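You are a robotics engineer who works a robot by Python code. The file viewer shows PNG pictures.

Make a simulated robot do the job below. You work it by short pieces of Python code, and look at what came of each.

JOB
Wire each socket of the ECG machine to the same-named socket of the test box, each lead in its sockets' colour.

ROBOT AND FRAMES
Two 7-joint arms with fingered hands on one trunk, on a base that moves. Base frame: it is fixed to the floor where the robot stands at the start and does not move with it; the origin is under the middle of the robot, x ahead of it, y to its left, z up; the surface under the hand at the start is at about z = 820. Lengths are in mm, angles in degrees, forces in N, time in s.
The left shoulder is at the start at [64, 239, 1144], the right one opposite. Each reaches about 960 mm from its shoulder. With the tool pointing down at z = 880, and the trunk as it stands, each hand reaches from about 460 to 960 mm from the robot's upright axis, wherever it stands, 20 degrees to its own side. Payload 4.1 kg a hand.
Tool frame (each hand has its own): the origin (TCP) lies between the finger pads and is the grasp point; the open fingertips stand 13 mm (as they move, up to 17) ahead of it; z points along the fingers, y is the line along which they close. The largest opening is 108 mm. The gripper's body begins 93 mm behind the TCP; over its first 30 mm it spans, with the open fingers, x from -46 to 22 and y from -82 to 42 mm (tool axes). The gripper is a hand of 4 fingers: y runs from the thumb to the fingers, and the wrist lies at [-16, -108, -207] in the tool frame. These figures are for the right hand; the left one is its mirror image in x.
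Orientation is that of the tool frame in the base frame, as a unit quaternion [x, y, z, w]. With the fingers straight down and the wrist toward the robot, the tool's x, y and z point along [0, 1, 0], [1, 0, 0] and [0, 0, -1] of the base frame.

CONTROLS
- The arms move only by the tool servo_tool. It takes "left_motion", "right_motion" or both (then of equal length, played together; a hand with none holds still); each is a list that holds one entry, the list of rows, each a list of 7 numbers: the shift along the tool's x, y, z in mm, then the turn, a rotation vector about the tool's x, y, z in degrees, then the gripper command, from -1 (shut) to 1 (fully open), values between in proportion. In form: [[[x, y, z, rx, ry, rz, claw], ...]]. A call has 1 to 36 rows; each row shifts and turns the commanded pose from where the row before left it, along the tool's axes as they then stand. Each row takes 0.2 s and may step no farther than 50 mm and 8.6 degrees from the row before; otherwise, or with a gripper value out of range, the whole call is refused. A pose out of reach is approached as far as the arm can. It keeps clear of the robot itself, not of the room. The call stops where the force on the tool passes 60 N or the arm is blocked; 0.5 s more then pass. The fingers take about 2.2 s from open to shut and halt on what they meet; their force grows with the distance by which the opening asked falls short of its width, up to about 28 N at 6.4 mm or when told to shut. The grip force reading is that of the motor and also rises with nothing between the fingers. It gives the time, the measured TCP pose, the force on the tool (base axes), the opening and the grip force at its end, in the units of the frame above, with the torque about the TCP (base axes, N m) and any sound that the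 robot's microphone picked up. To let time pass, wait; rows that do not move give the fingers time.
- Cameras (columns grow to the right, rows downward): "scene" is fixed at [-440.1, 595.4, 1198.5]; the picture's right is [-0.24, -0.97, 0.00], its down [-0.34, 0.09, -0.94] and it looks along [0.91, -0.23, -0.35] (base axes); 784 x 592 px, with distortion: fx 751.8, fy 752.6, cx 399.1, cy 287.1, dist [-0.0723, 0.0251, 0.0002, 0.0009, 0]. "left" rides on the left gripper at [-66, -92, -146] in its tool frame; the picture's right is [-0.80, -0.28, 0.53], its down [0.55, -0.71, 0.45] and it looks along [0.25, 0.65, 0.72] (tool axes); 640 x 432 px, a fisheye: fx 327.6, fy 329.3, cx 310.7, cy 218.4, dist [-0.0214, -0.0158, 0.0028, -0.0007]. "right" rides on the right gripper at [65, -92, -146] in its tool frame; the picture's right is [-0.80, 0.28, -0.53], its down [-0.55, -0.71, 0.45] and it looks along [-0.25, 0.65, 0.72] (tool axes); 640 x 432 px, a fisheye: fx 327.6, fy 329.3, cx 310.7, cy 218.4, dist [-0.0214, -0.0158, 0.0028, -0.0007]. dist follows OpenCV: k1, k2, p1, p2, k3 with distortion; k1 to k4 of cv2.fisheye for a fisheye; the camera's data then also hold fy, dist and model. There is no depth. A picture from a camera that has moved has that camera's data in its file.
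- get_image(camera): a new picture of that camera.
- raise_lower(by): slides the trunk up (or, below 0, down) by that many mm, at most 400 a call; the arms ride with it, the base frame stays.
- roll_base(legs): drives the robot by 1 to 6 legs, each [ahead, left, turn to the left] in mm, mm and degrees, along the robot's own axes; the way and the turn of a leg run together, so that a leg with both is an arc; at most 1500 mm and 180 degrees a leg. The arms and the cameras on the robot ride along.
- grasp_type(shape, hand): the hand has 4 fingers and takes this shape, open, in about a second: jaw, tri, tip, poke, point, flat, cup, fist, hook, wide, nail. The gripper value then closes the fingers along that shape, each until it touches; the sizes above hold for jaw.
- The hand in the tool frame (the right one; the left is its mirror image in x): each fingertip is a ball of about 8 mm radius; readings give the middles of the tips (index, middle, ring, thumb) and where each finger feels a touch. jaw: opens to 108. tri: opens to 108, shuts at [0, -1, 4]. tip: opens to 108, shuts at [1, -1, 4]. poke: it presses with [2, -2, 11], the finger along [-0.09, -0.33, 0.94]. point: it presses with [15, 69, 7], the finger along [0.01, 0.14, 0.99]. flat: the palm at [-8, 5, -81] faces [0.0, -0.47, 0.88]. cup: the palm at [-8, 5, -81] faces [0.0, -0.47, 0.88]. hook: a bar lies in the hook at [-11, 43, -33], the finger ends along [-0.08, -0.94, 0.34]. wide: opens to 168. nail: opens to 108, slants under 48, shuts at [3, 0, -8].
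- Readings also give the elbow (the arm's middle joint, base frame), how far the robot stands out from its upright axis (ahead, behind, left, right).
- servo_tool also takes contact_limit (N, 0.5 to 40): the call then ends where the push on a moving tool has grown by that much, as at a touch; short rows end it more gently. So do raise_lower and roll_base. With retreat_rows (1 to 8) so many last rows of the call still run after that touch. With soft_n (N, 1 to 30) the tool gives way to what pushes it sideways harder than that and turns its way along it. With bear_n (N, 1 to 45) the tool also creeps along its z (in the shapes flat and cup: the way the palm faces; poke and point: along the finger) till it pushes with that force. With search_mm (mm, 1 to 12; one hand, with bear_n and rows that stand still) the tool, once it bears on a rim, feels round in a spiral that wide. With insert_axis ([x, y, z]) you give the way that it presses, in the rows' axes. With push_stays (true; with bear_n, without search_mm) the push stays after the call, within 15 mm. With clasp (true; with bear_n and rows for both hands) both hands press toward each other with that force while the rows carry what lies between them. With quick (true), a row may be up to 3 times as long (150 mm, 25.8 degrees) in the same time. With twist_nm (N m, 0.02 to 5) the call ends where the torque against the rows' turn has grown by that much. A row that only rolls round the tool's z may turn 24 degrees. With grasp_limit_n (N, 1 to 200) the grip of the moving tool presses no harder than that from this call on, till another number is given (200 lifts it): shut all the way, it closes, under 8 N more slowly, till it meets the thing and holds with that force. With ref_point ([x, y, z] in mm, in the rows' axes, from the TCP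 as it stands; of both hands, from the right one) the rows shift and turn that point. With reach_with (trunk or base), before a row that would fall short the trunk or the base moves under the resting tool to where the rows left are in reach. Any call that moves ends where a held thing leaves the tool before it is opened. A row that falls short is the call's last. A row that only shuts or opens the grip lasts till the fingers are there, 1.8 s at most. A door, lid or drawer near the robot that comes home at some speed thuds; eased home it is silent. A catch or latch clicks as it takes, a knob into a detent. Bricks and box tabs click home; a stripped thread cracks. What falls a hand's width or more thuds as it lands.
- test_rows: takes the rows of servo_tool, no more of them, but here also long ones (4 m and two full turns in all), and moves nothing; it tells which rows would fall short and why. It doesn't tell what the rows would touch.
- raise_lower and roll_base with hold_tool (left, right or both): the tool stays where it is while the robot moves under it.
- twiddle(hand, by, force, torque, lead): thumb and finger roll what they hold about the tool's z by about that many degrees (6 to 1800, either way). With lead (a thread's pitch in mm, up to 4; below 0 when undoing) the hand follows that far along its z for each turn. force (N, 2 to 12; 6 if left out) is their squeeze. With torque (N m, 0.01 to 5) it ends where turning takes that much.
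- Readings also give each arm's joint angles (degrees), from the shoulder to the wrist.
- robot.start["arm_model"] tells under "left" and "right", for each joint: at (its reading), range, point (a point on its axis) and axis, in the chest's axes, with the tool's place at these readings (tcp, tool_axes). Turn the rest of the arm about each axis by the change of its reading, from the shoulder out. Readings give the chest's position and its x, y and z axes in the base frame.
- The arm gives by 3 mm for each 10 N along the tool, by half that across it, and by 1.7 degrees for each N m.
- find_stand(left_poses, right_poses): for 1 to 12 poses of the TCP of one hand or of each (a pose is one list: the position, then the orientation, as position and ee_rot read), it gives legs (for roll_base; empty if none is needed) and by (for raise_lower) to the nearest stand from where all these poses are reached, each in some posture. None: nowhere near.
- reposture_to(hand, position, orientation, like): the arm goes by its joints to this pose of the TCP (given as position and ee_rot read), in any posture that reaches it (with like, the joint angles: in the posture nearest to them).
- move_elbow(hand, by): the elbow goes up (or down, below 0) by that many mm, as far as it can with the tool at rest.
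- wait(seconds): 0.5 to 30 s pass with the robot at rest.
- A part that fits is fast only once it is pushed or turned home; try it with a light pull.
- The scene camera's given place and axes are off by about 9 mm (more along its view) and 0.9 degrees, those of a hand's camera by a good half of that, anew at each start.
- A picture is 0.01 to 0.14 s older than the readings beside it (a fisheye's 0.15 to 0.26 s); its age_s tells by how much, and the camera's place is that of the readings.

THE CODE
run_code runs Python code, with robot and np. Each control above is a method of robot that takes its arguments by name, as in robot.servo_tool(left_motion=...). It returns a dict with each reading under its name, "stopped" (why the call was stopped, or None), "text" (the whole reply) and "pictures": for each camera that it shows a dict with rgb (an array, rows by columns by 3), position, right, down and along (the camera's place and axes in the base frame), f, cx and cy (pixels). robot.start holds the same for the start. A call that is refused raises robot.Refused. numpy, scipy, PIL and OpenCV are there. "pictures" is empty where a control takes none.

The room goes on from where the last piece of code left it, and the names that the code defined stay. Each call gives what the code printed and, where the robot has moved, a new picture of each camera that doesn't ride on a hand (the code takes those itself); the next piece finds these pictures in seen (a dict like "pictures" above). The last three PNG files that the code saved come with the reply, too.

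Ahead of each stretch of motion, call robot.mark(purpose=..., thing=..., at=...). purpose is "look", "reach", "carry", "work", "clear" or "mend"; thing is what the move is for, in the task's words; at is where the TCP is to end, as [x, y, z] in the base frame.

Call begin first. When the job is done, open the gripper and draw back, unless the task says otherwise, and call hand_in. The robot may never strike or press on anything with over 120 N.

Request:
begin()

```text
The code runs in /workdir/runs/start0.
time: 0.0
left_position: [376.8, 484.2, 1213.6]
left_ee_rot: [0.707, 0.707, 0.0, 0.0]
left_ft_force: [0.4, 0.0, 0.3]
left_torque: [0.01, -0.02, 0.03]
left_finger_gap: 107.9
left_grasp_force: 0.1
left_shape: jaw
left_fingertips: [[-9.2, 60.8, 4.2], [9.7, 61.7, 4.4], [27.8, 61.8, 0.2], [7.0, -60.6, 1.5]]
left_joint angles: [-16.3, 91.2, 68.9, 128.7, 103.5, -100.0, 38.0]
left_elbow: [54.8, 621.3, 1183.9]
right_position: [612.5, 22.7, 1149.1]
right_ee_rot: [0.707, 0.707, -0.002, 0.0]
right_ft_force: [0.5, -0.7, 0.2]
right_torque: [-0.03, 0.01, 0.01]
right_finger_gap: 107.7
right_grasp_force: 0.0
right_shape: jaw
right_fingertips: [[9.7, 61.0, 4.5], [-9.6, 61.8, 4.0], [-27.7, 62.7, -0.1], [-6.9, -60.8, 1.3]]
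right_joint angles: [98.4, 37.2, -54.4, 89.4, -112.5, 99.8, -112.7]
right_elbow: [455.1, -310.4, 1269.1]
trunk travel left (down, up): [-650.0, 290.0]
robot x, y, heading: [-0.8, -0.7, 0.0]
stands out: [695.0, 289.0, 698.0, 385.0]
chest position: [4.2, 2.5, 1144.1]
chest axes: [[1.0, 0.0, -0.0031], [0.0, 1.0, -0.0019], [0.0031, 0.0019, 1.0]]
at 0 s; pictures: scene
```

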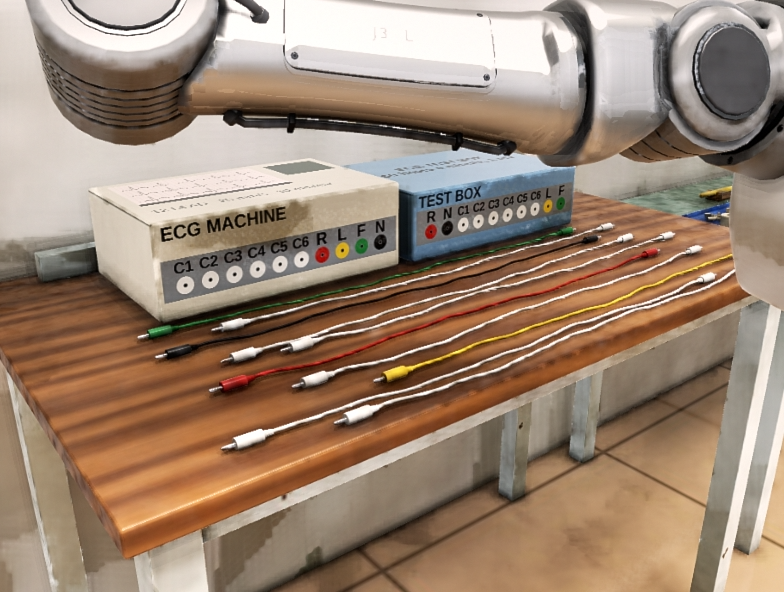

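```python
from PIL import Image
import cv2, json
print(robot.start.keys())
print(robot.start['arm_model'])
P={}
for c in ['scene','left','right']:
    r=robot.get_image(c)
    print(r.keys())
    p=r['pictures'][c]
    P[c]=p
    print({k:v for k,v in p.items() if k!='rgb'})
    im=Image.fromarray(p['rgb'])
    im=im.resize((im.width*2,im.height*2),Image.LANCZOS)
    im.save(f'{c}0.png')
```

```text
dict_keys(['stopped', 'text', 'time', 'left_position', 'left_ee_rot', 'left_ft_force', 'left_torque', 'left_finger_gap', 'left_grasp_force', 'left_shape', 'left_fingertips', 'left_joint angles', 'left_elbow', 'right_position', 'right_ee_rot', 'right_ft_force', 'right_torque', 'right_finger_gap', 'right_grasp_force', 'right_shape', 'right_fingertips', 'right_joint angles', 'right_elbow', 'trunk travel left (down, up)', 'robot x, y, heading', 'stands out', 'chest position', 'chest axes', 'pictures', 'arm_model'])
{'left': {'at': [-16.34, 91.24, 68.91, 128.69, 103.46, -99.97, 37.99], 'range': [[-66.0, 170.0], [-23.0, 147.0], [-147.0, 147.0], [2.0, 144.0], [-164.0, 164.0], [-115.0, 115.0], [-172.0, 172.0]], 'point': [[66.4, 163.5, 0.8], [60.3, 236.8, 1.8], [51.4, 351.3, 5.7], [49.4, 618.9, 40.1], [113.4, 579.6, 120.8], [260.5, 494.4, 281.3], [293.8, 494.5, 237.5]], 'axis': [[0.0009, -0.9548, -0.2973], [0.9604, 0.0837, -0.2656], [0.0774, -0.9964, -0.0339], [0.7998, 0.0824, -0.5945], [-0.5129, 0.6082, -0.6058], [-0.4892, -0.787, -0.3758], [-0.606, -0.0032, 0.7955]], 'slides': [False, False, False, False, False, False, False], 'tcp': [369.8, 479.0, 74.8], 'tool_axes': [[-0.0005, 1.0, 0.0036], [1.0, 0.0005, 0.0052], [0.0052, 0.0036, -1.0]]}, 'right': {'at': [98.41, 37.21, -54.39, 89.36, -112.49, 99.8, -112.7], 'range': [[-66.0, 170.0], [-23.0, 147.0], [-147.0, 147.0], [2.0, 144.0],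 [-164.0, 164.0], [-115.0, 115.0], [-172.0, 172.0]], 'point': [[66.4, -167.8, 0.2], [87.9, -234.1, 24.0], [194.5, -267.0, 50.9], [449.4, -315.2, 125.4], [499.7, -228.6, 171.6], [496.6, 0.4, 217.9], [529.9, 0.6, 174.2]], 'axis': [[-0.0009, -0.9559, 0.2937], [0.1492, -0.2906, -0.9452], [0.9287, -0.2869, 0.2348], [-0.3189, -0.2954, 0.9006], [0.1994, 0.908, 0.3684], [-0.7342, 0.3874, -0.5576], [0.6056, 0.0024, -0.7957]], 'slides': [False, False, False, False, False, False, False], 'tcp': [605.8, 17.3, 11.5], 'tool_axes': [[-0.0002, 1.0, 0.0029], [1.0, 0.0002, 0.0048], [0.0048, 0.0029, -1.0]]}}
Traceback (most recent call last):
  File "code1", line 8, in <module>
    r=robot.get_image(c)
TypeError: Robot.__getattr__.<locals>.call() takes 0 positional arguments but 1 was given
at 0 s; pictures: none, as the robot has not moved
```

```python
P={}
for c in ['scene','left','right']:
    r=robot.get_image(camera=c)
    print(r.keys())
    p=r['pictures'][c]
    P[c]=p
    print({k:v for k,v in p.items() if k!='rgb'})
    im=Image.fromarray(p['rgb'])
    im=im.resize((im.width*2,im.height*2),Image.LANCZOS)
    im.save(f'{c}0.png')
```

```text
dict_keys(['stopped', 'text', 'taken', 'pictures'])
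{'position': array([-440.1,  595.4, 1198.5]), 'right': array([-0.2433, -0.9699,  0.    ]), 'down': array([-0.3436,  0.0862, -0.9351]), 'along': array([ 0.907 , -0.2276, -0.3543]), 'f': 751.8, 'cx': 399.1, 'cy': 287.1, 'fy': 752.6, 'dist': array([-0.0723,  0.0251,  0.0002,  0.0009,  0.    ]), 'model': 'radial', 'age_s': 0.089}
dict_keys(['stopped', 'text', 'taken', 'pictures'])
{'position': array([ 285.4,  418.7, 1361.2]), 'right': array([-0.2828, -0.7981, -0.532 ]), 'down': array([-0.7054,  0.5488, -0.4484]), 'along': array([ 0.6499,  0.2485, -0.7183]), 'f': 327.6, 'cx': 310.7, 'cy': 218.4, 'fy': 329.3, 'dist': array([-0.0214, -0.0158,  0.0028, -0.0007]), 'model': 'fisheye', 'age_s': 0.199}
dict_keys(['stopped', 'text', 'taken', 'pictures'])
{'position': array([ 520.5,   88.3, 1297.2]), 'right': array([ 0.2843, -0.7975,  0.5322]), 'down': array([-0.7063, -0.5495, -0.4463]), 'along': array([ 0.6484, -0.249 , -0.7194]), 'f': 327.6, 'cx': 310.7, 'cy': 218.4, 'fy': 329.3, 'dist': array([-0.0214, -0.0158,  0.0028, -0.0007]), 'model': 'fisheye', 'age_s': 0.253}
at 0 s; pictures: scene0.png, left0.png, right0.png
```

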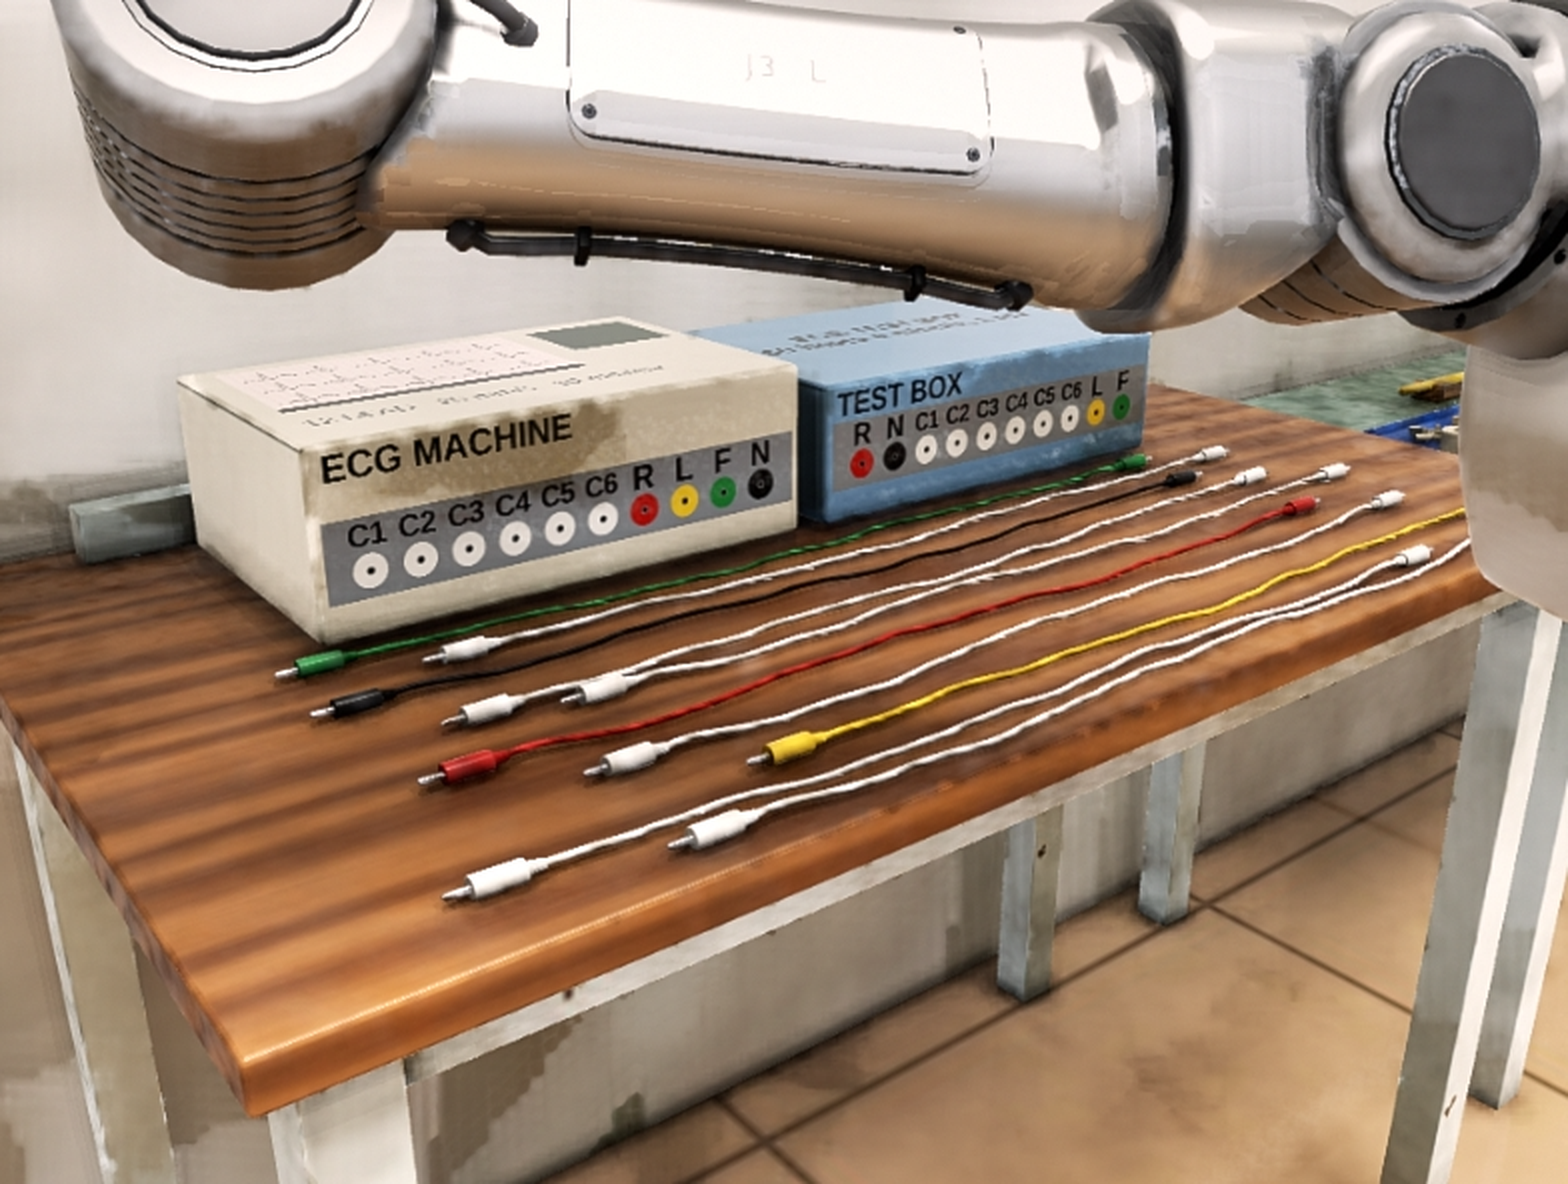

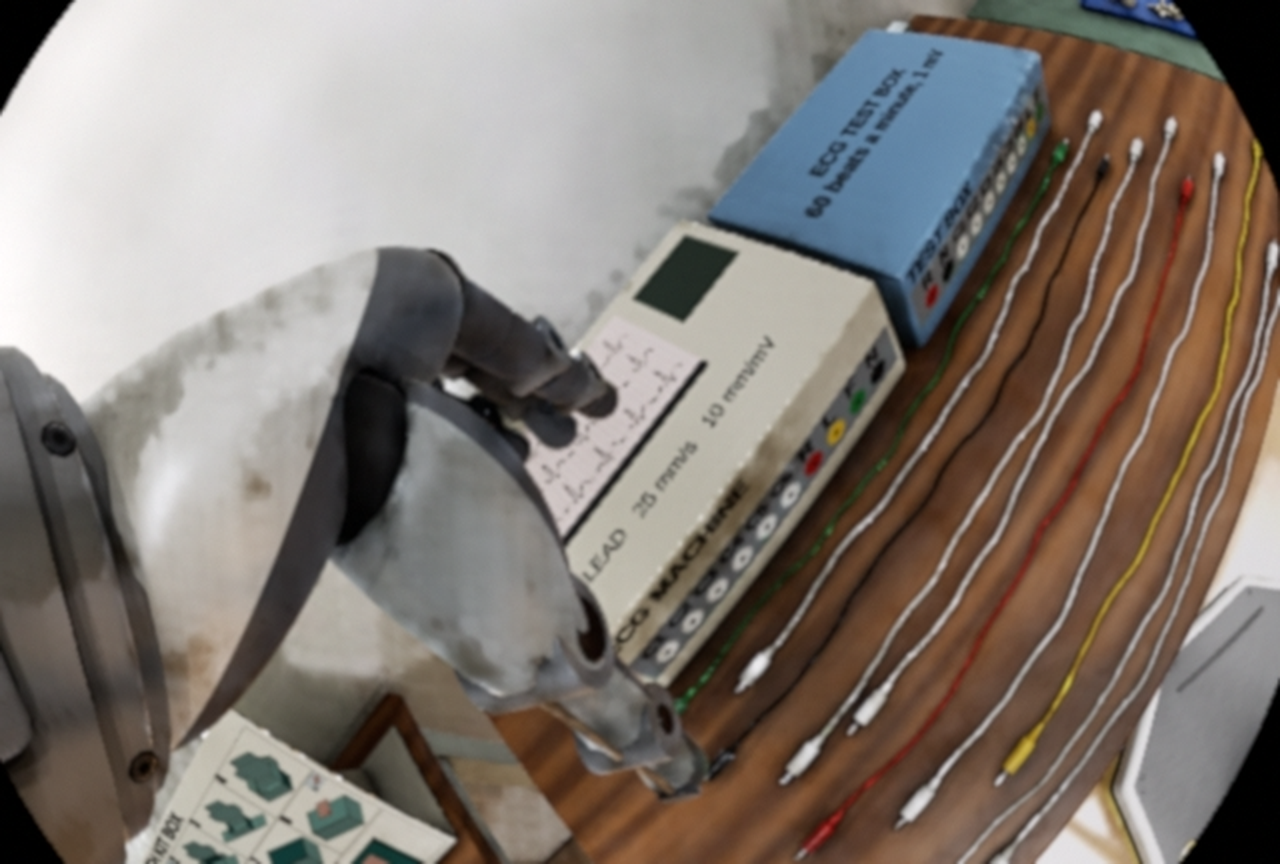

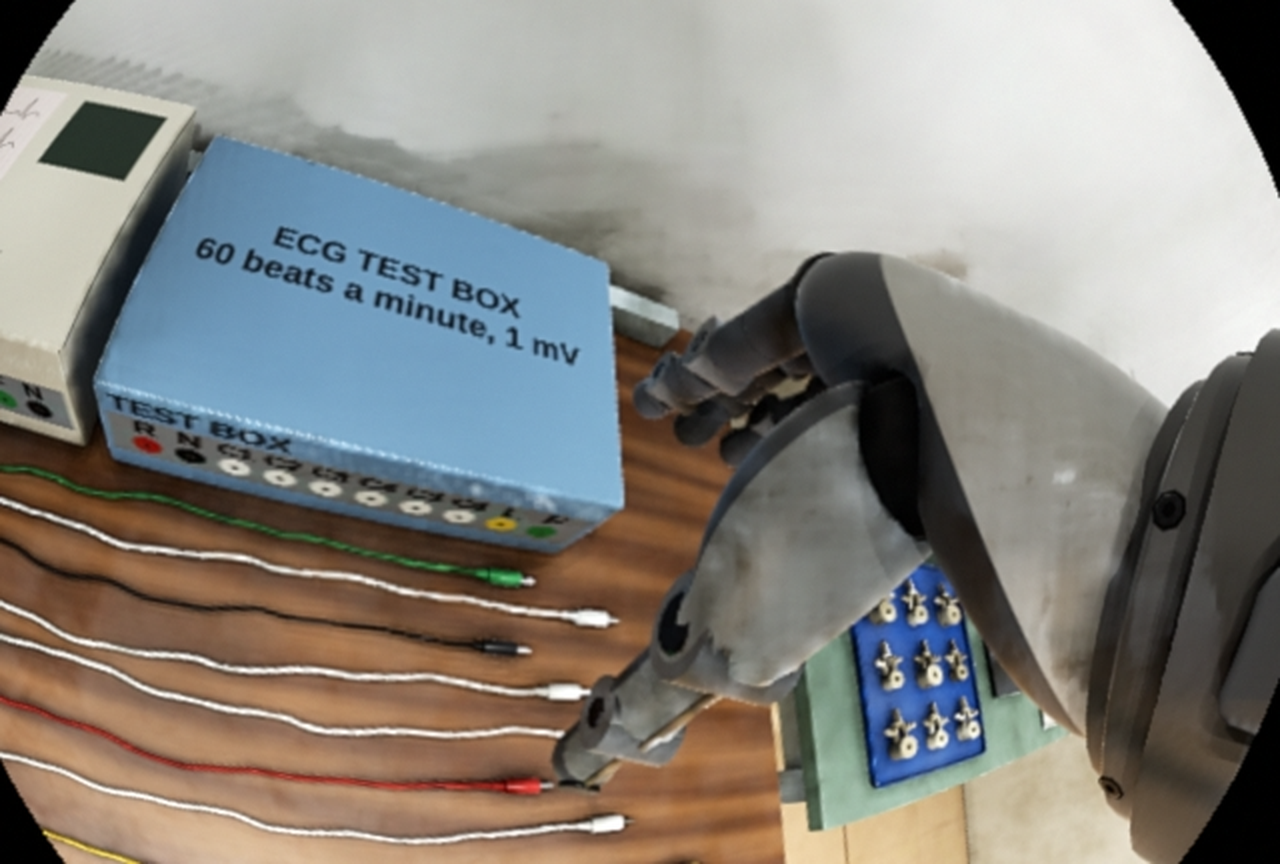

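```python
from scipy.spatial.transform import Rotation as Rot
from scipy.optimize import least_squares
np.set_printoptions(precision=2,suppress=True,linewidth=160)
def camR(p):
    R=np.array([p['right'],p['down'],p['along']],float).T
    U,S,Vt=np.linalg.svd(R); return U@Vt
def Kof(p): return np.array([[p['f'],0,p['cx']],[0,p['fy'],p['cy']],[0,0,1.]])
def proj(p,X):
    X=np.atleast_2d(np.array(X,float))
    c=(X-p['position'])@camR(p)
    d=p['dist']
    if p['model']=='fisheye':
        r=np.hypot(c[:,0],c[:,1]); th=np.arctan2(r,c[:,2])
        td=th*(1+d[0]*th**2+d[1]*th**4+d[2]*th**6+d[3]*th**8)
        s=td/np.maximum(r,1e-9)
        x=c[:,0]*s;y=c[:,1]*s
    else:
        a=c[:,0]/c[:,2];b=c[:,1]/c[:,2];r2=a*a+b*b
        k=1+d[0]*r2+d[1]*r2**2+d[4]*r2**3
        x=a*k+2*d[2]*a*b+d[3]*(r2+2*a*a); y=b*k+d[2]*(r2+2*b*b)+2*d[3]*a*b
    return np.stack([p['f']*x+p['cx'],p['fy']*y+p['cy']],1)
def ray(p,uv):
    uv=np.atleast_2d(np.array(uv,float))
    d=p['dist']
    if p['model']=='fisheye':
        x=(uv[:,0]-p['cx'])/p['f'];y=(uv[:,1]-p['cy'])/p['fy']
        td=np.hypot(x,y);th=td.copy()
        for _ in range(20):
            f=th*(1+d[0]*th**2+d[1]*th**4+d[2]*th**6+d[3]*th**8)-td
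            df=1+3*d[0]*th**2+5*d[1]*th**4+7*d[2]*th**6+9*d[3]*th**8
            th-=f/df
        s=np.sin(th)/np.maximum(td,1e-12)
        c=np.stack([x*s,y*s,np.cos(th)],1)
    else:
        n=cv2.undistortPoints(uv.reshape(-1,1,2),Kof(p),np.array(d)).reshape(-1,2)
        c=np.c_[n,np.ones(len(n))];c/=np.linalg.norm(c,axis=1)[:,None]
    return c@camR(p).T
def onz(p,uv,z):
    d=ray(p,uv);t=(z-p['position'][2])/d[:,2]
    return p['position']+d*t[:,None]
def onplane(p,uv,p0,n):
    d=ray(p,uv);t=((np.array(p0)-p['position'])@n)/(d@n)
    return p['position']+d*t[:,None]
def tri(obs):
    A=np.zeros((3,3));b=np.zeros(3)
    for p,uv in obs:
        d=ray(p,uv)[0];M=np.eye(3)-np.outer(d,d);A+=M;b+=M@p['position']
    X=np.linalg.solve(A,b)
    return X,[np.round(proj(p,X)[0]-uv,1) for p,uv in obs]
def crop(p,x0,y0,x1,y1,s,name,pts=None,grid=True):
    rgb=p['rgb'] if isinstance(p,dict) else p
    x0=max(0,int(x0));y0=max(0,int(y0));x1=min(rgb.shape[1],int(x1));y1=min(rgb.shape[0],int(y1))
    im=cv2.resize(rgb[y0:y1,x0:x1],None,fx=s,fy=s,interpolation=cv2.INTER_CUBIC).copy()
    if grid:
        st=10 if s>=6 else 20
        for x in range((x0//st+1)*st,x1,st):
            X=int((x-x0+.5)*s);cv2.line(im,(X,0),(X,8),(255,255,0),1);cv2.putText(im,str(x),(X-12,20),0,0.4,(255,255,0),1)
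        for y in range((y0//st+1)*st,y1,st):
            Y=int((y-y0+.5)*s);cv2.line(im,(0,Y),(8,Y),(255,255,0),1);cv2.putText(im,str(y),(10,Y+4),0,0.4,(255,255,0),1)
    if pts is not None:
        for q in np.atleast_2d(pts):
            cv2.drawMarker(im,(int(round((q[0]-x0+.5)*s-.5)),int(round((q[1]-y0+.5)*s-.5))),(255,0,255),cv2.MARKER_CROSS,9,1)
    if name: Image.fromarray(im).save(name)
    return im
def ortho(p,origin,ux,uy,w,h,s):
    # picture of a plane: origin + i/s*ux + j/s*uy
    ii,jj=np.meshgrid(np.arange(int(w*s))/s,np.arange(int(h*s))/s)
    X=np.array(origin)+ii[...,None]*np.array(ux)+jj[...,None]*np.array(uy)
    uv=proj(p,X.reshape(-1,3)).reshape(ii.shape+(2,)).astype(np.float32)
    return cv2.remap(p['rgb'],uv[...,0],uv[...,1],cv2.INTER_CUBIC)
crop(P['scene'],130,170,420,470,5,'a.png')
crop(P['scene'],390,150,760,330,4,'b.png')
crop(P['right'],0,170,340,432,4,'c.png')
```

```text
at 0 s; pictures: a.png, b.png, c.png
```

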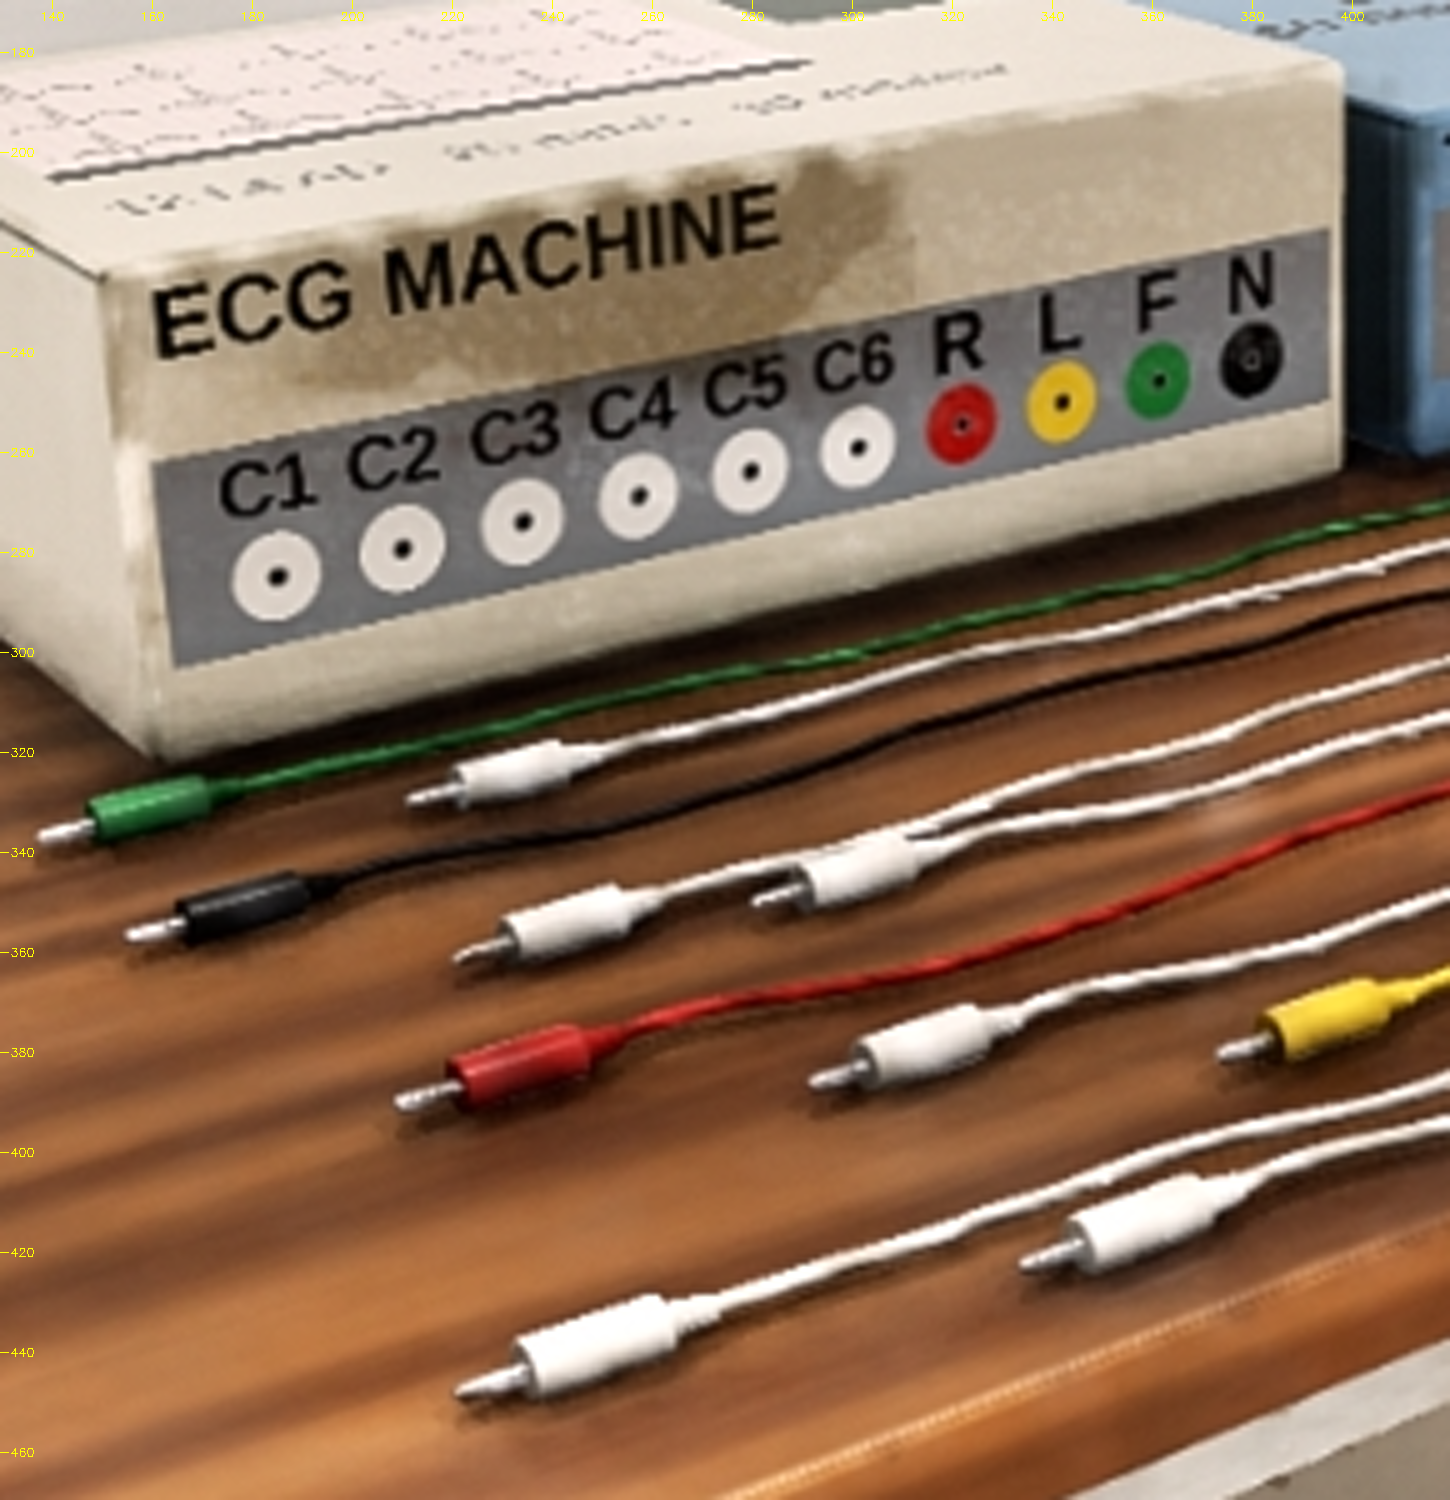

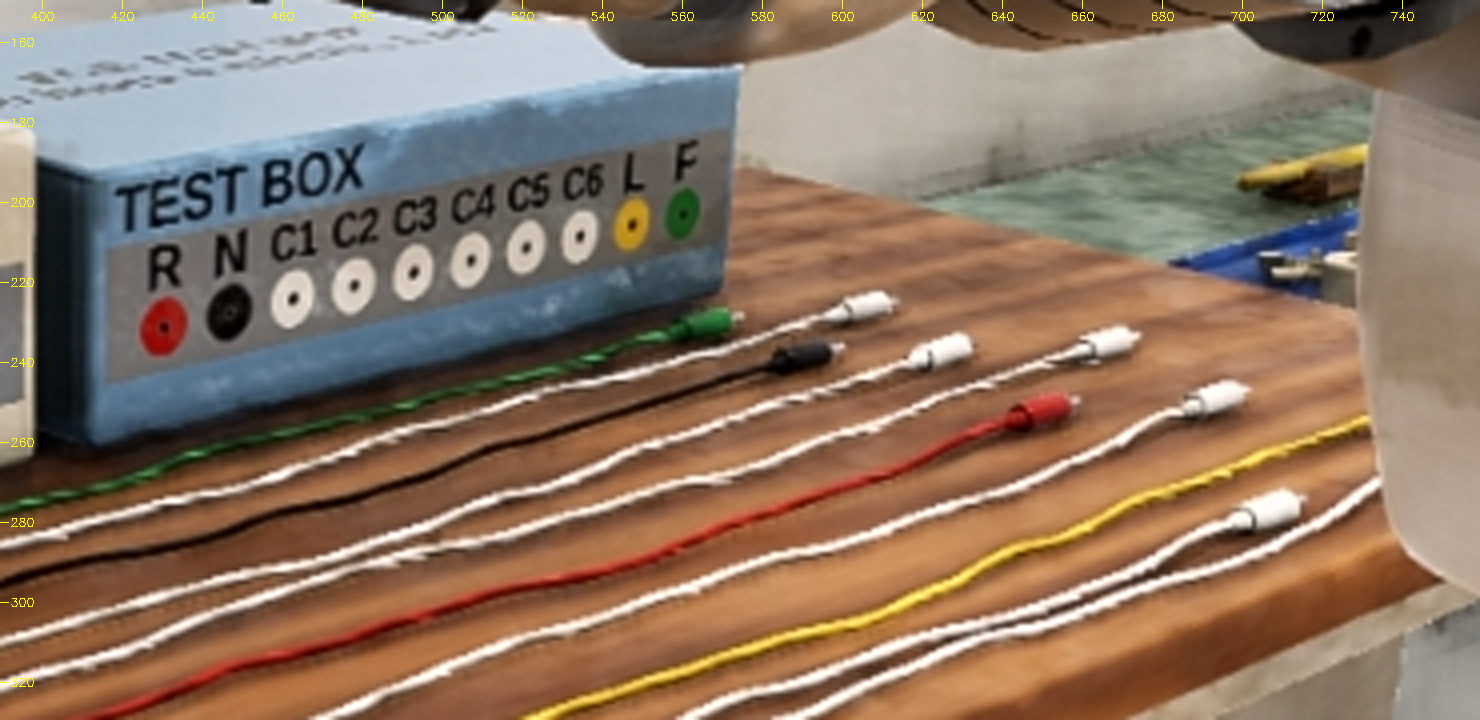

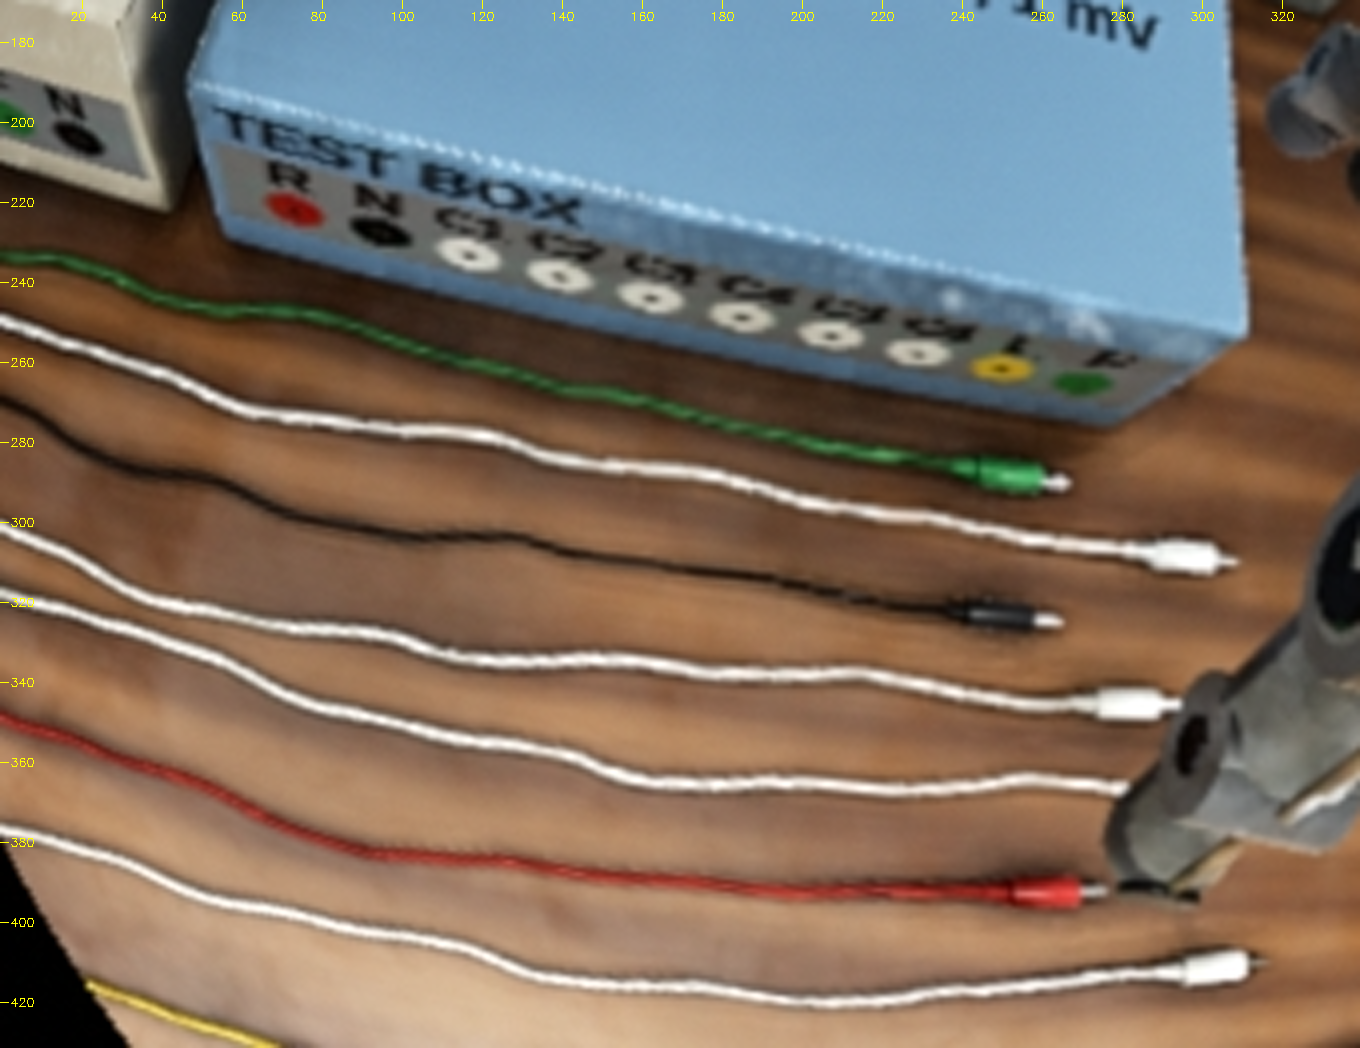

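```python
crop(P['left'],300,160,560,432,5,'a.png')
crop(P['left'],420,20,640,200,6,'b.png')
```

```text
at 0 s; pictures: a.png, b.png
```

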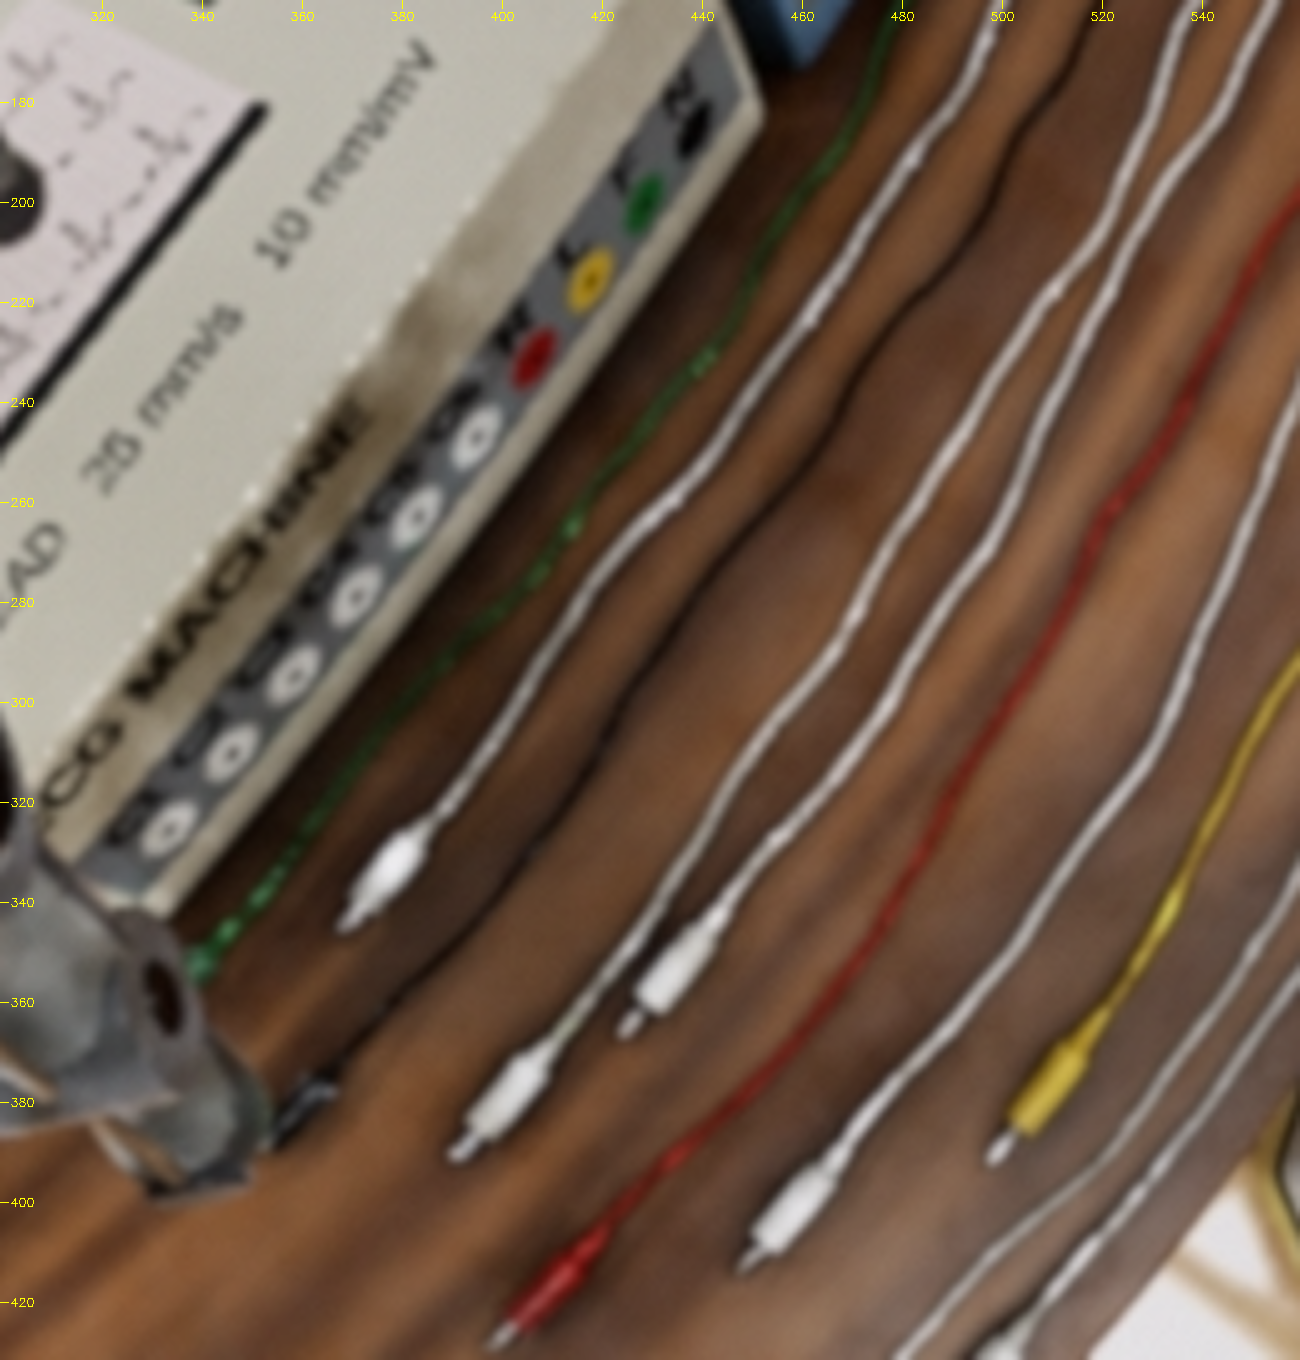

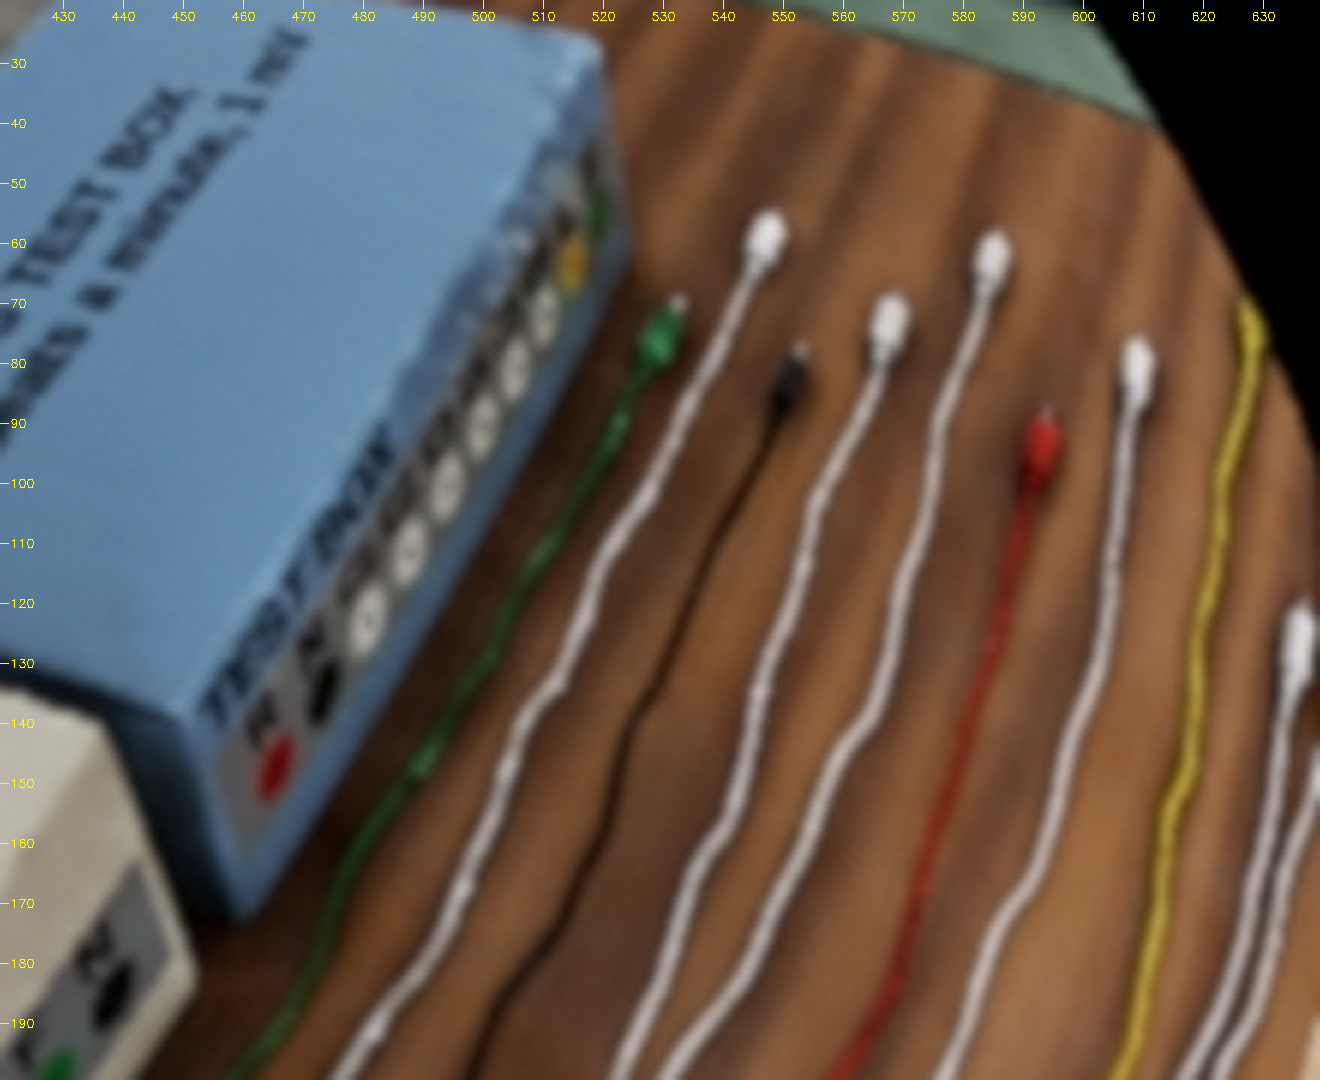

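```python
def cv(x0,y0,s): return lambda X,Y: np.array([x0+(X+.5)/s-.5,y0+(Y+.5)/s-.5])
sa=cv(130,170,5);sb=cv(390,150,4);rc=cv(0,170,4);la=cv(300,160,5);lb=cv(420,20,6)
MN=['C1','C2','C3','C4','C5','C6','R','L','F','N'];TN=['R','N','C1','C2','C3','C4','C5','C6','L','F']
O=[]
for n,q in zip(MN,[(278,577),(403,549),(523,522),(639,495),(751,470),(858,447),(962,424),(1062,402),(1158,380),(1251,360)]):O.append(('scene','M'+n,sa(*q)))
for n,q in zip(TN,[(163,326),(229,312),(293,298),(354,285),(413,272),(471,260),(526,247),(580,236),(632,225),(683,214)]):O.append(('scene','T'+n,sb(*q)))
for n,q in zip(TN,[(295,210),(381,232),(469,255),(560,277),(651,297),(741,317),(831,336),(917,353),(1001,369),(1081,383)]):O.append(('right','T'+n,rc(*q)))
O.append(('right','MN',rc(78,136)))
for n,q in zip(MN,[(169,829),(232,753),(294,674),(356,595),(416,517),(476,437),(534,358),(590,280),(644,203),(695,130)]):O.append(('left','M'+n,la(*q)))
for n,q in zip(TN,[(276,767),(323,693),(367,620),(408,553),(446,489),(481,428),(513,371),(544,315),(572,264),(597,215)]):O.append(('left','T'+n,lb(*q)))
LN=['g','w1','k','w2','w3','r','w4','y','w5','w6']
for n,q in zip(LN,[(39,836),(407,798),(126,936),(455,961),(752,903),(396,1104),(809,1083),(1217,1054),(456,1393),(1020,1265)]):O.append(('scene','a'+n,sa(*q)))
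for n,q in dict(w1=(341,931),w2=(452,1160),w3=(622,1036),r=(491,1348),w4=(741,1270),y=(990,1164)).items():O.append(('left','a'+n,la(*q)))
for n,q in dict(g=(707,323),w1=(868,305),k=(806,355),w2=(947,349),w3=(1107,342),r=(1045,408),w4=(1218,397),w5=(1272,509)).items():O.append(('scene','b'+n,sb(*q)))
for n,q in dict(g=(1010,476),w1=(1184,556),k=(1002,617),w2=(1129,704),r=(1047,891),w4=(1215,967)).items():O.append(('right','b'+n,rc(*q)))
for n,q in dict(g=(662,332),w1=(768,234),k=(790,378),w2=(890,320),w3=(993,257),r=(1042,442),w4=(1138,364),w5=(1298,638)).items():O.append(('left','b'+n,lb(*q)))
names=sorted(set(o[1] for o in O))
for n in ['M'+a for a in MN]+['T'+a for a in TN]+['a'+a for a in LN]+['b'+a for a in LN]:
    ob=[(P[c],uv) for c,m,uv in O if m==n]
    if len(ob)>1: print(n,*tri(ob))
def adj(p,d):
    q=dict(p);R=camR(p)@Rot.from_rotvec(np.radians(d[3:6])).as_matrix()
    q['position']=p['position']+camR(p)@d[:3];q['right'],q['down'],q['along']=R.T
    return q
pn=[n for n in ['a'+a for a in LN]+['b'+a for a in LN] if n in names]
def unpack(x):
    cams={c:adj(P[c],x[6*i:6*i+6]) for i,c in enumerate(['scene','left','right'])}
    pts={}
    for k,(pre,NN) in enumerate([('M',MN),('T',TN)]):
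        cx,cy,cz,yaw,pit=x[18+5*k:23+5*k]
        u=np.array([np.sin(np.radians(yaw)),-np.cos(np.radians(yaw)),0])
        for i,n in enumerate(NN): pts[pre+n]=np.array([cx,cy,cz])+u*pit*(i-4.5)
    for i,n in enumerate(pn): pts[n]=np.array([x[29+2*i],x[30+2*i],x[28]])
    return cams,pts
def res(x):
    cams,pts=unpack(x)
    r=[(proj(cams[c],pts[n])[0]-uv)/(0.3 if n[0] in 'MT' else 0.7) for c,n,uv in O]
    r.append(x[0:6]/np.array([5,5,9,.5,.5,.5]));r.append(x[6:12]/np.array([3,3,4,.3,.3,.3]));r.append(x[12:18]/np.array([3,3,4,.3,.3,.3]))
    r.append([(x[28]-826)/3])
    return np.concatenate(r)
x0=np.r_[np.zeros(18),600,300,860,0,30,620,0,860,0,30,826,np.concatenate([onz(P['scene'],[uv for c,m,uv in O if m==n and c=='scene'][0],826)[0,:2] for n in pn])]
s=least_squares(res,x0);cams,pts=unpack(s.x)
print(s.cost,s.x[:29]);
for n,v in pts.items():print(n,v)
C0=cams
```

```text
MC1 [505.37 636.85 854.94] [array([5.7, 2.1]), array([-4.2,  1. ])]
MC2 [519.57 604.45 854.91] [array([5.8, 1.9]), array([-4.3,  1.1])]
MC3 [534.39 572.24 854.76] [array([5.9, 1.7]), array([-4.4,  1.2])]
MC4 [548.34 539.92 855.23] [array([5.9, 1.4]), array([-4.5,  1.3])]
MC5 [561.82 507.97 855.68] [array([5.7, 1.2]), array([-4.3,  1.4])]
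MC6 [576.13 475.87 855.45] [array([5.8, 0.9]), array([-4.4,  1.5])]
MR [590.01 443.73 855.66] [array([5.8, 0.7]), array([-4.4,  1.6])]
ML [603.91 411.66 855.83] [array([5.8, 0.4]), array([-4.3,  1.7])]
MF [617.76 379.58 856.27] [array([5.9, 0.2]), array([-4.4,  1.9])]
MN [625.09 349.12 860.02] [array([ 5.9, -1.1]), array([ 0.9, -0.9]), array([-3.7,  3.5])]
TR [660.81 258.11 859.89] [array([ 6. , -1.1]), array([ 0.4, -1.7]), array([-3.1,  3.2])]
TN [674.78 226.53 859.49] [array([ 5.7, -1.1]), array([ 0.2, -1.7]), array([-2.8,  2.9])]
TC1 [688.39 194.76 859.67] [array([ 5.6, -1.2]), array([ 0.2, -1.9]), array([-2.6,  2.9])]
TC2 [702.39 163.08 859.2 ] [array([ 5.5, -1.2]), array([-0.1, -2. ]), array([-2.4,  2.7])]
TC3 [716.32 131.53 859.1 ] [array([ 5.5, -1.2]), array([-0.3, -1.9]), array([-2.3,  2.5])]
TC4 [730.03  99.86 858.97] [array([ 5.3, -1.4]), array([-0.3, -1.9]), array([-2.1,  2.5])]
TC5 [743.92  68.24 859.07] [array([ 5.4, -1.3]), array([-0.6, -2.1]), array([-2. ,  2.2])]
TC6 [757.53  36.53 859.26] [array([ 5.4, -1.7]), array([-0.5, -1.9]), array([-2. ,  2.4])]
TL [771.38   4.81 859.15] [array([ 5.4, -1.8]), array([-0.6, -1.8]), array([-1.9,  2.4])]
TF [785.35 -26.87 859.29] [array([ 5.2, -2. ]), array([-0.6, -1.7]), array([-1.8,  2.4])]
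aw1 [454.7  607.17 811.32] [array([6.9, 1.9]), array([-4.8,  1.3])]
aw2 [358.31 599.36 811.84] [array([6.2, 1.5]), array([-4.1,  1.1])]
aw3 [371.16 528.99 813.18] [array([6.7, 1.1]), array([-4.6,  1.4])]
ar [289.07 612.4  812.71] [array([7.9, 1.9]), array([-4.9,  1.3])]
aw4 [277.96 525.31 813.57] [array([8.1, 1. ]), array([-5.2,  1.6])]
ay [268.96 438.77 815.4 ] [array([ 7.1, -0. ]), array([-4.6,  1.6])]
bg [754.63 -27.12 816.05] [array([ 5.1, -2. ]), array([-0.4, -1.6]), array([-1.7,  2.3])]
bw1 [ 762.36 -112.32  817.94] [array([ 4.9, -2.6]), array([-0.1, -1.2]), array([-1.6,  2.6])]
bk [698.01 -47.37 816.76] [array([ 5.3, -2.3]), array([-0.6, -1.8]), array([-1.7,  2.4])]
bw2 [ 689.96 -111.24  817.88] [array([ 4.9, -2.6]), array([-0.5, -1.5]), array([-1.4,  2.4])]
bw3 [ 685.13 -187.85  817.4 ] [array([ 4.2, -2.7]), array([-1.9,  2.1])]
br [ 602.54 -106.14  818.71] [array([ 5. , -2.8]), array([-0.5, -1.4]), array([-1.5,  2.4])]
bw4 [ 599.39 -186.72  818.85] [array([ 4.7, -3. ]), array([-0.6, -1.3]), array([-1.2,  2.2])]
bw5 [ 474.69 -122.91  816.65] [array([ 3.9, -2.4]), array([-1.8,  1.7])]
18.870794598877374 [  7.5   -0.83  10.62   0.41   0.42  -0.02  -1.65   1.36  -1.46   0.12  -0.02   0.11   0.05  -1.57  -1.68  -0.15   0.39  -0.14 560.47 483.82 867.42  23.65
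  34.34 718.75 111.09 867.04  23.47  34.23 823.87]
MC1 [498.48 625.36 867.42]
MC2 [512.25 593.9  867.42]
MC3 [526.03 562.45 867.42]
MC4 [539.81 531.   867.42]
MC5 [553.58 499.54 867.42]
MC6 [567.36 468.09 867.42]
MR [581.13 436.64 867.42]
ML [594.91 405.18 867.42]
MF [608.68 373.73 867.42]
MN [622.46 342.28 867.42]
TR [657.41 252.39 867.04]
TN [671.04 220.99 867.04]
TC1 [684.67 189.59 867.04]
TC2 [698.3  158.19 867.04]
TC3 [711.93 126.79 867.04]
TC4 [725.56  95.39 867.04]
TC5 [739.19  63.99 867.04]
TC6 [752.82  32.59 867.04]
TL [766.45   1.19 867.04]
TF [780.08 -30.21 867.04]
ag [447.69 685.77 823.87]
aw1 [449.39 597.27 823.87]
ak [384.5  662.43 823.87]
aw2 [354.74 589.63 823.87]
aw3 [367.86 521.04 823.87]
ar [287.5  603.32 823.87]
aw4 [276.27 518.24 823.87]
ay [267.38 432.95 823.87]
aw5 [172.   595.37 823.87]
aw6 [192.22 488.35 823.87]
bg [750.24 -30.8  823.87]
bw1 [ 759.33 -116.37  823.87]
bk [694.46 -50.98 823.87]
bw2 [ 687.07 -115.17  823.87]
bw3 [ 680.65 -192.2   823.87]
br [ 600.35 -110.02  823.87]
bw4 [ 597.15 -190.79  823.87]
bw5 [ 469.58 -125.34  823.87]
at 0 s; pictures: none, as the robot has not moved
```

```python
YAW=23.55
A_=np.array([np.cos(np.radians(YAW)),np.sin(np.radians(YAW)),0]);L_=np.array([-A_[1],A_[0],0]);Z_=np.array([0,0,1.])
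RT=np.array([A_,L_,Z_]).T
def toT(X): return np.array(X)@RT
def frT(X): return np.array(X,float)@RT.T
for n,v in pts.items():print(n,toT(v))
def topview(p,z,a1,a0,l1,l0,s,name=None,step=50):
    im=ortho(p,frT([a1,l1,z]),-L_,-A_,l1-l0,a1-a0,s).copy()
    for a in range(int(np.ceil(a0/step))*step,int(a1),step):
        Y=int((a1-a)*s);cv2.line(im,(0,Y),(10,Y),(0,255,255),1);cv2.putText(im,str(a),(12,Y+4),0,0.4,(0,255,255),1)
    for l in range(int(np.ceil(l0/step))*step,int(l1),step):
        X=int((l1-l)*s);cv2.line(im,(X,0),(X,10),(0,255,255),1);cv2.putText(im,str(l),(X-12,22),0,0.4,(0,255,255),1)
    if name: Image.fromarray(im).save(name)
    return im
topview(C0['scene'],824,800,250,700,-600,1.2,'a.png')
topview(C0['left'],824,800,250,700,-600,1.2,'b.png')
topview(C0['right'],824,800,250,700,-600,1.2,'c.png')
```

```text
MC1 [706.82 374.11 867.42]
MC2 [706.88 339.77 867.42]
MC3 [706.94 305.43 867.42]
MC4 [707.01 271.09 867.42]
MC5 [707.07 236.75 867.42]
MC6 [707.13 202.42 867.42]
MR [707.19 168.08 867.42]
ML [707.25 133.74 867.42]
MF [707.31  99.4  867.42]
MN [707.37  65.07 867.42]
TR [703.49 -31.3  867.04]
TN [703.44 -65.53 867.04]
TC1 [703.39 -99.76 867.04]
TC2 [ 703.34 -133.99  867.04]
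TC3 [ 703.29 -168.22  867.04]
TC4 [ 703.24 -202.45  867.04]
TC5 [ 703.19 -236.68  867.04]
TC6 [ 703.14 -270.91  867.04]
TL [ 703.09 -305.15  867.04]
TF [ 703.04 -339.38  867.04]
ag [684.4  449.78 823.87]
aw1 [650.6  367.97 823.87]
ak [617.15 453.63 823.87]
aw2 [560.78 398.78 823.87]
aw3 [545.4  330.67 823.87]
ar [504.61 438.2  823.87]
aw4 [460.33 364.7  823.87]
ay [418.1  290.06 823.87]
aw5 [395.55 477.06 823.87]
aw6 [371.33 370.87 823.87]
bg [ 675.45 -327.99  823.87]
bw1 [ 649.6  -410.07  823.87]
bk [ 616.25 -324.21  823.87]
bw2 [ 583.83 -380.1   823.87]
bw3 [ 547.17 -448.14  823.87]
br [ 506.39 -340.72  823.87]
bw4 [ 471.19 -413.49  823.87]
bw5 [ 380.39 -302.52  823.87]
at 0 s; pictures: a.png, b.png, c.png
```

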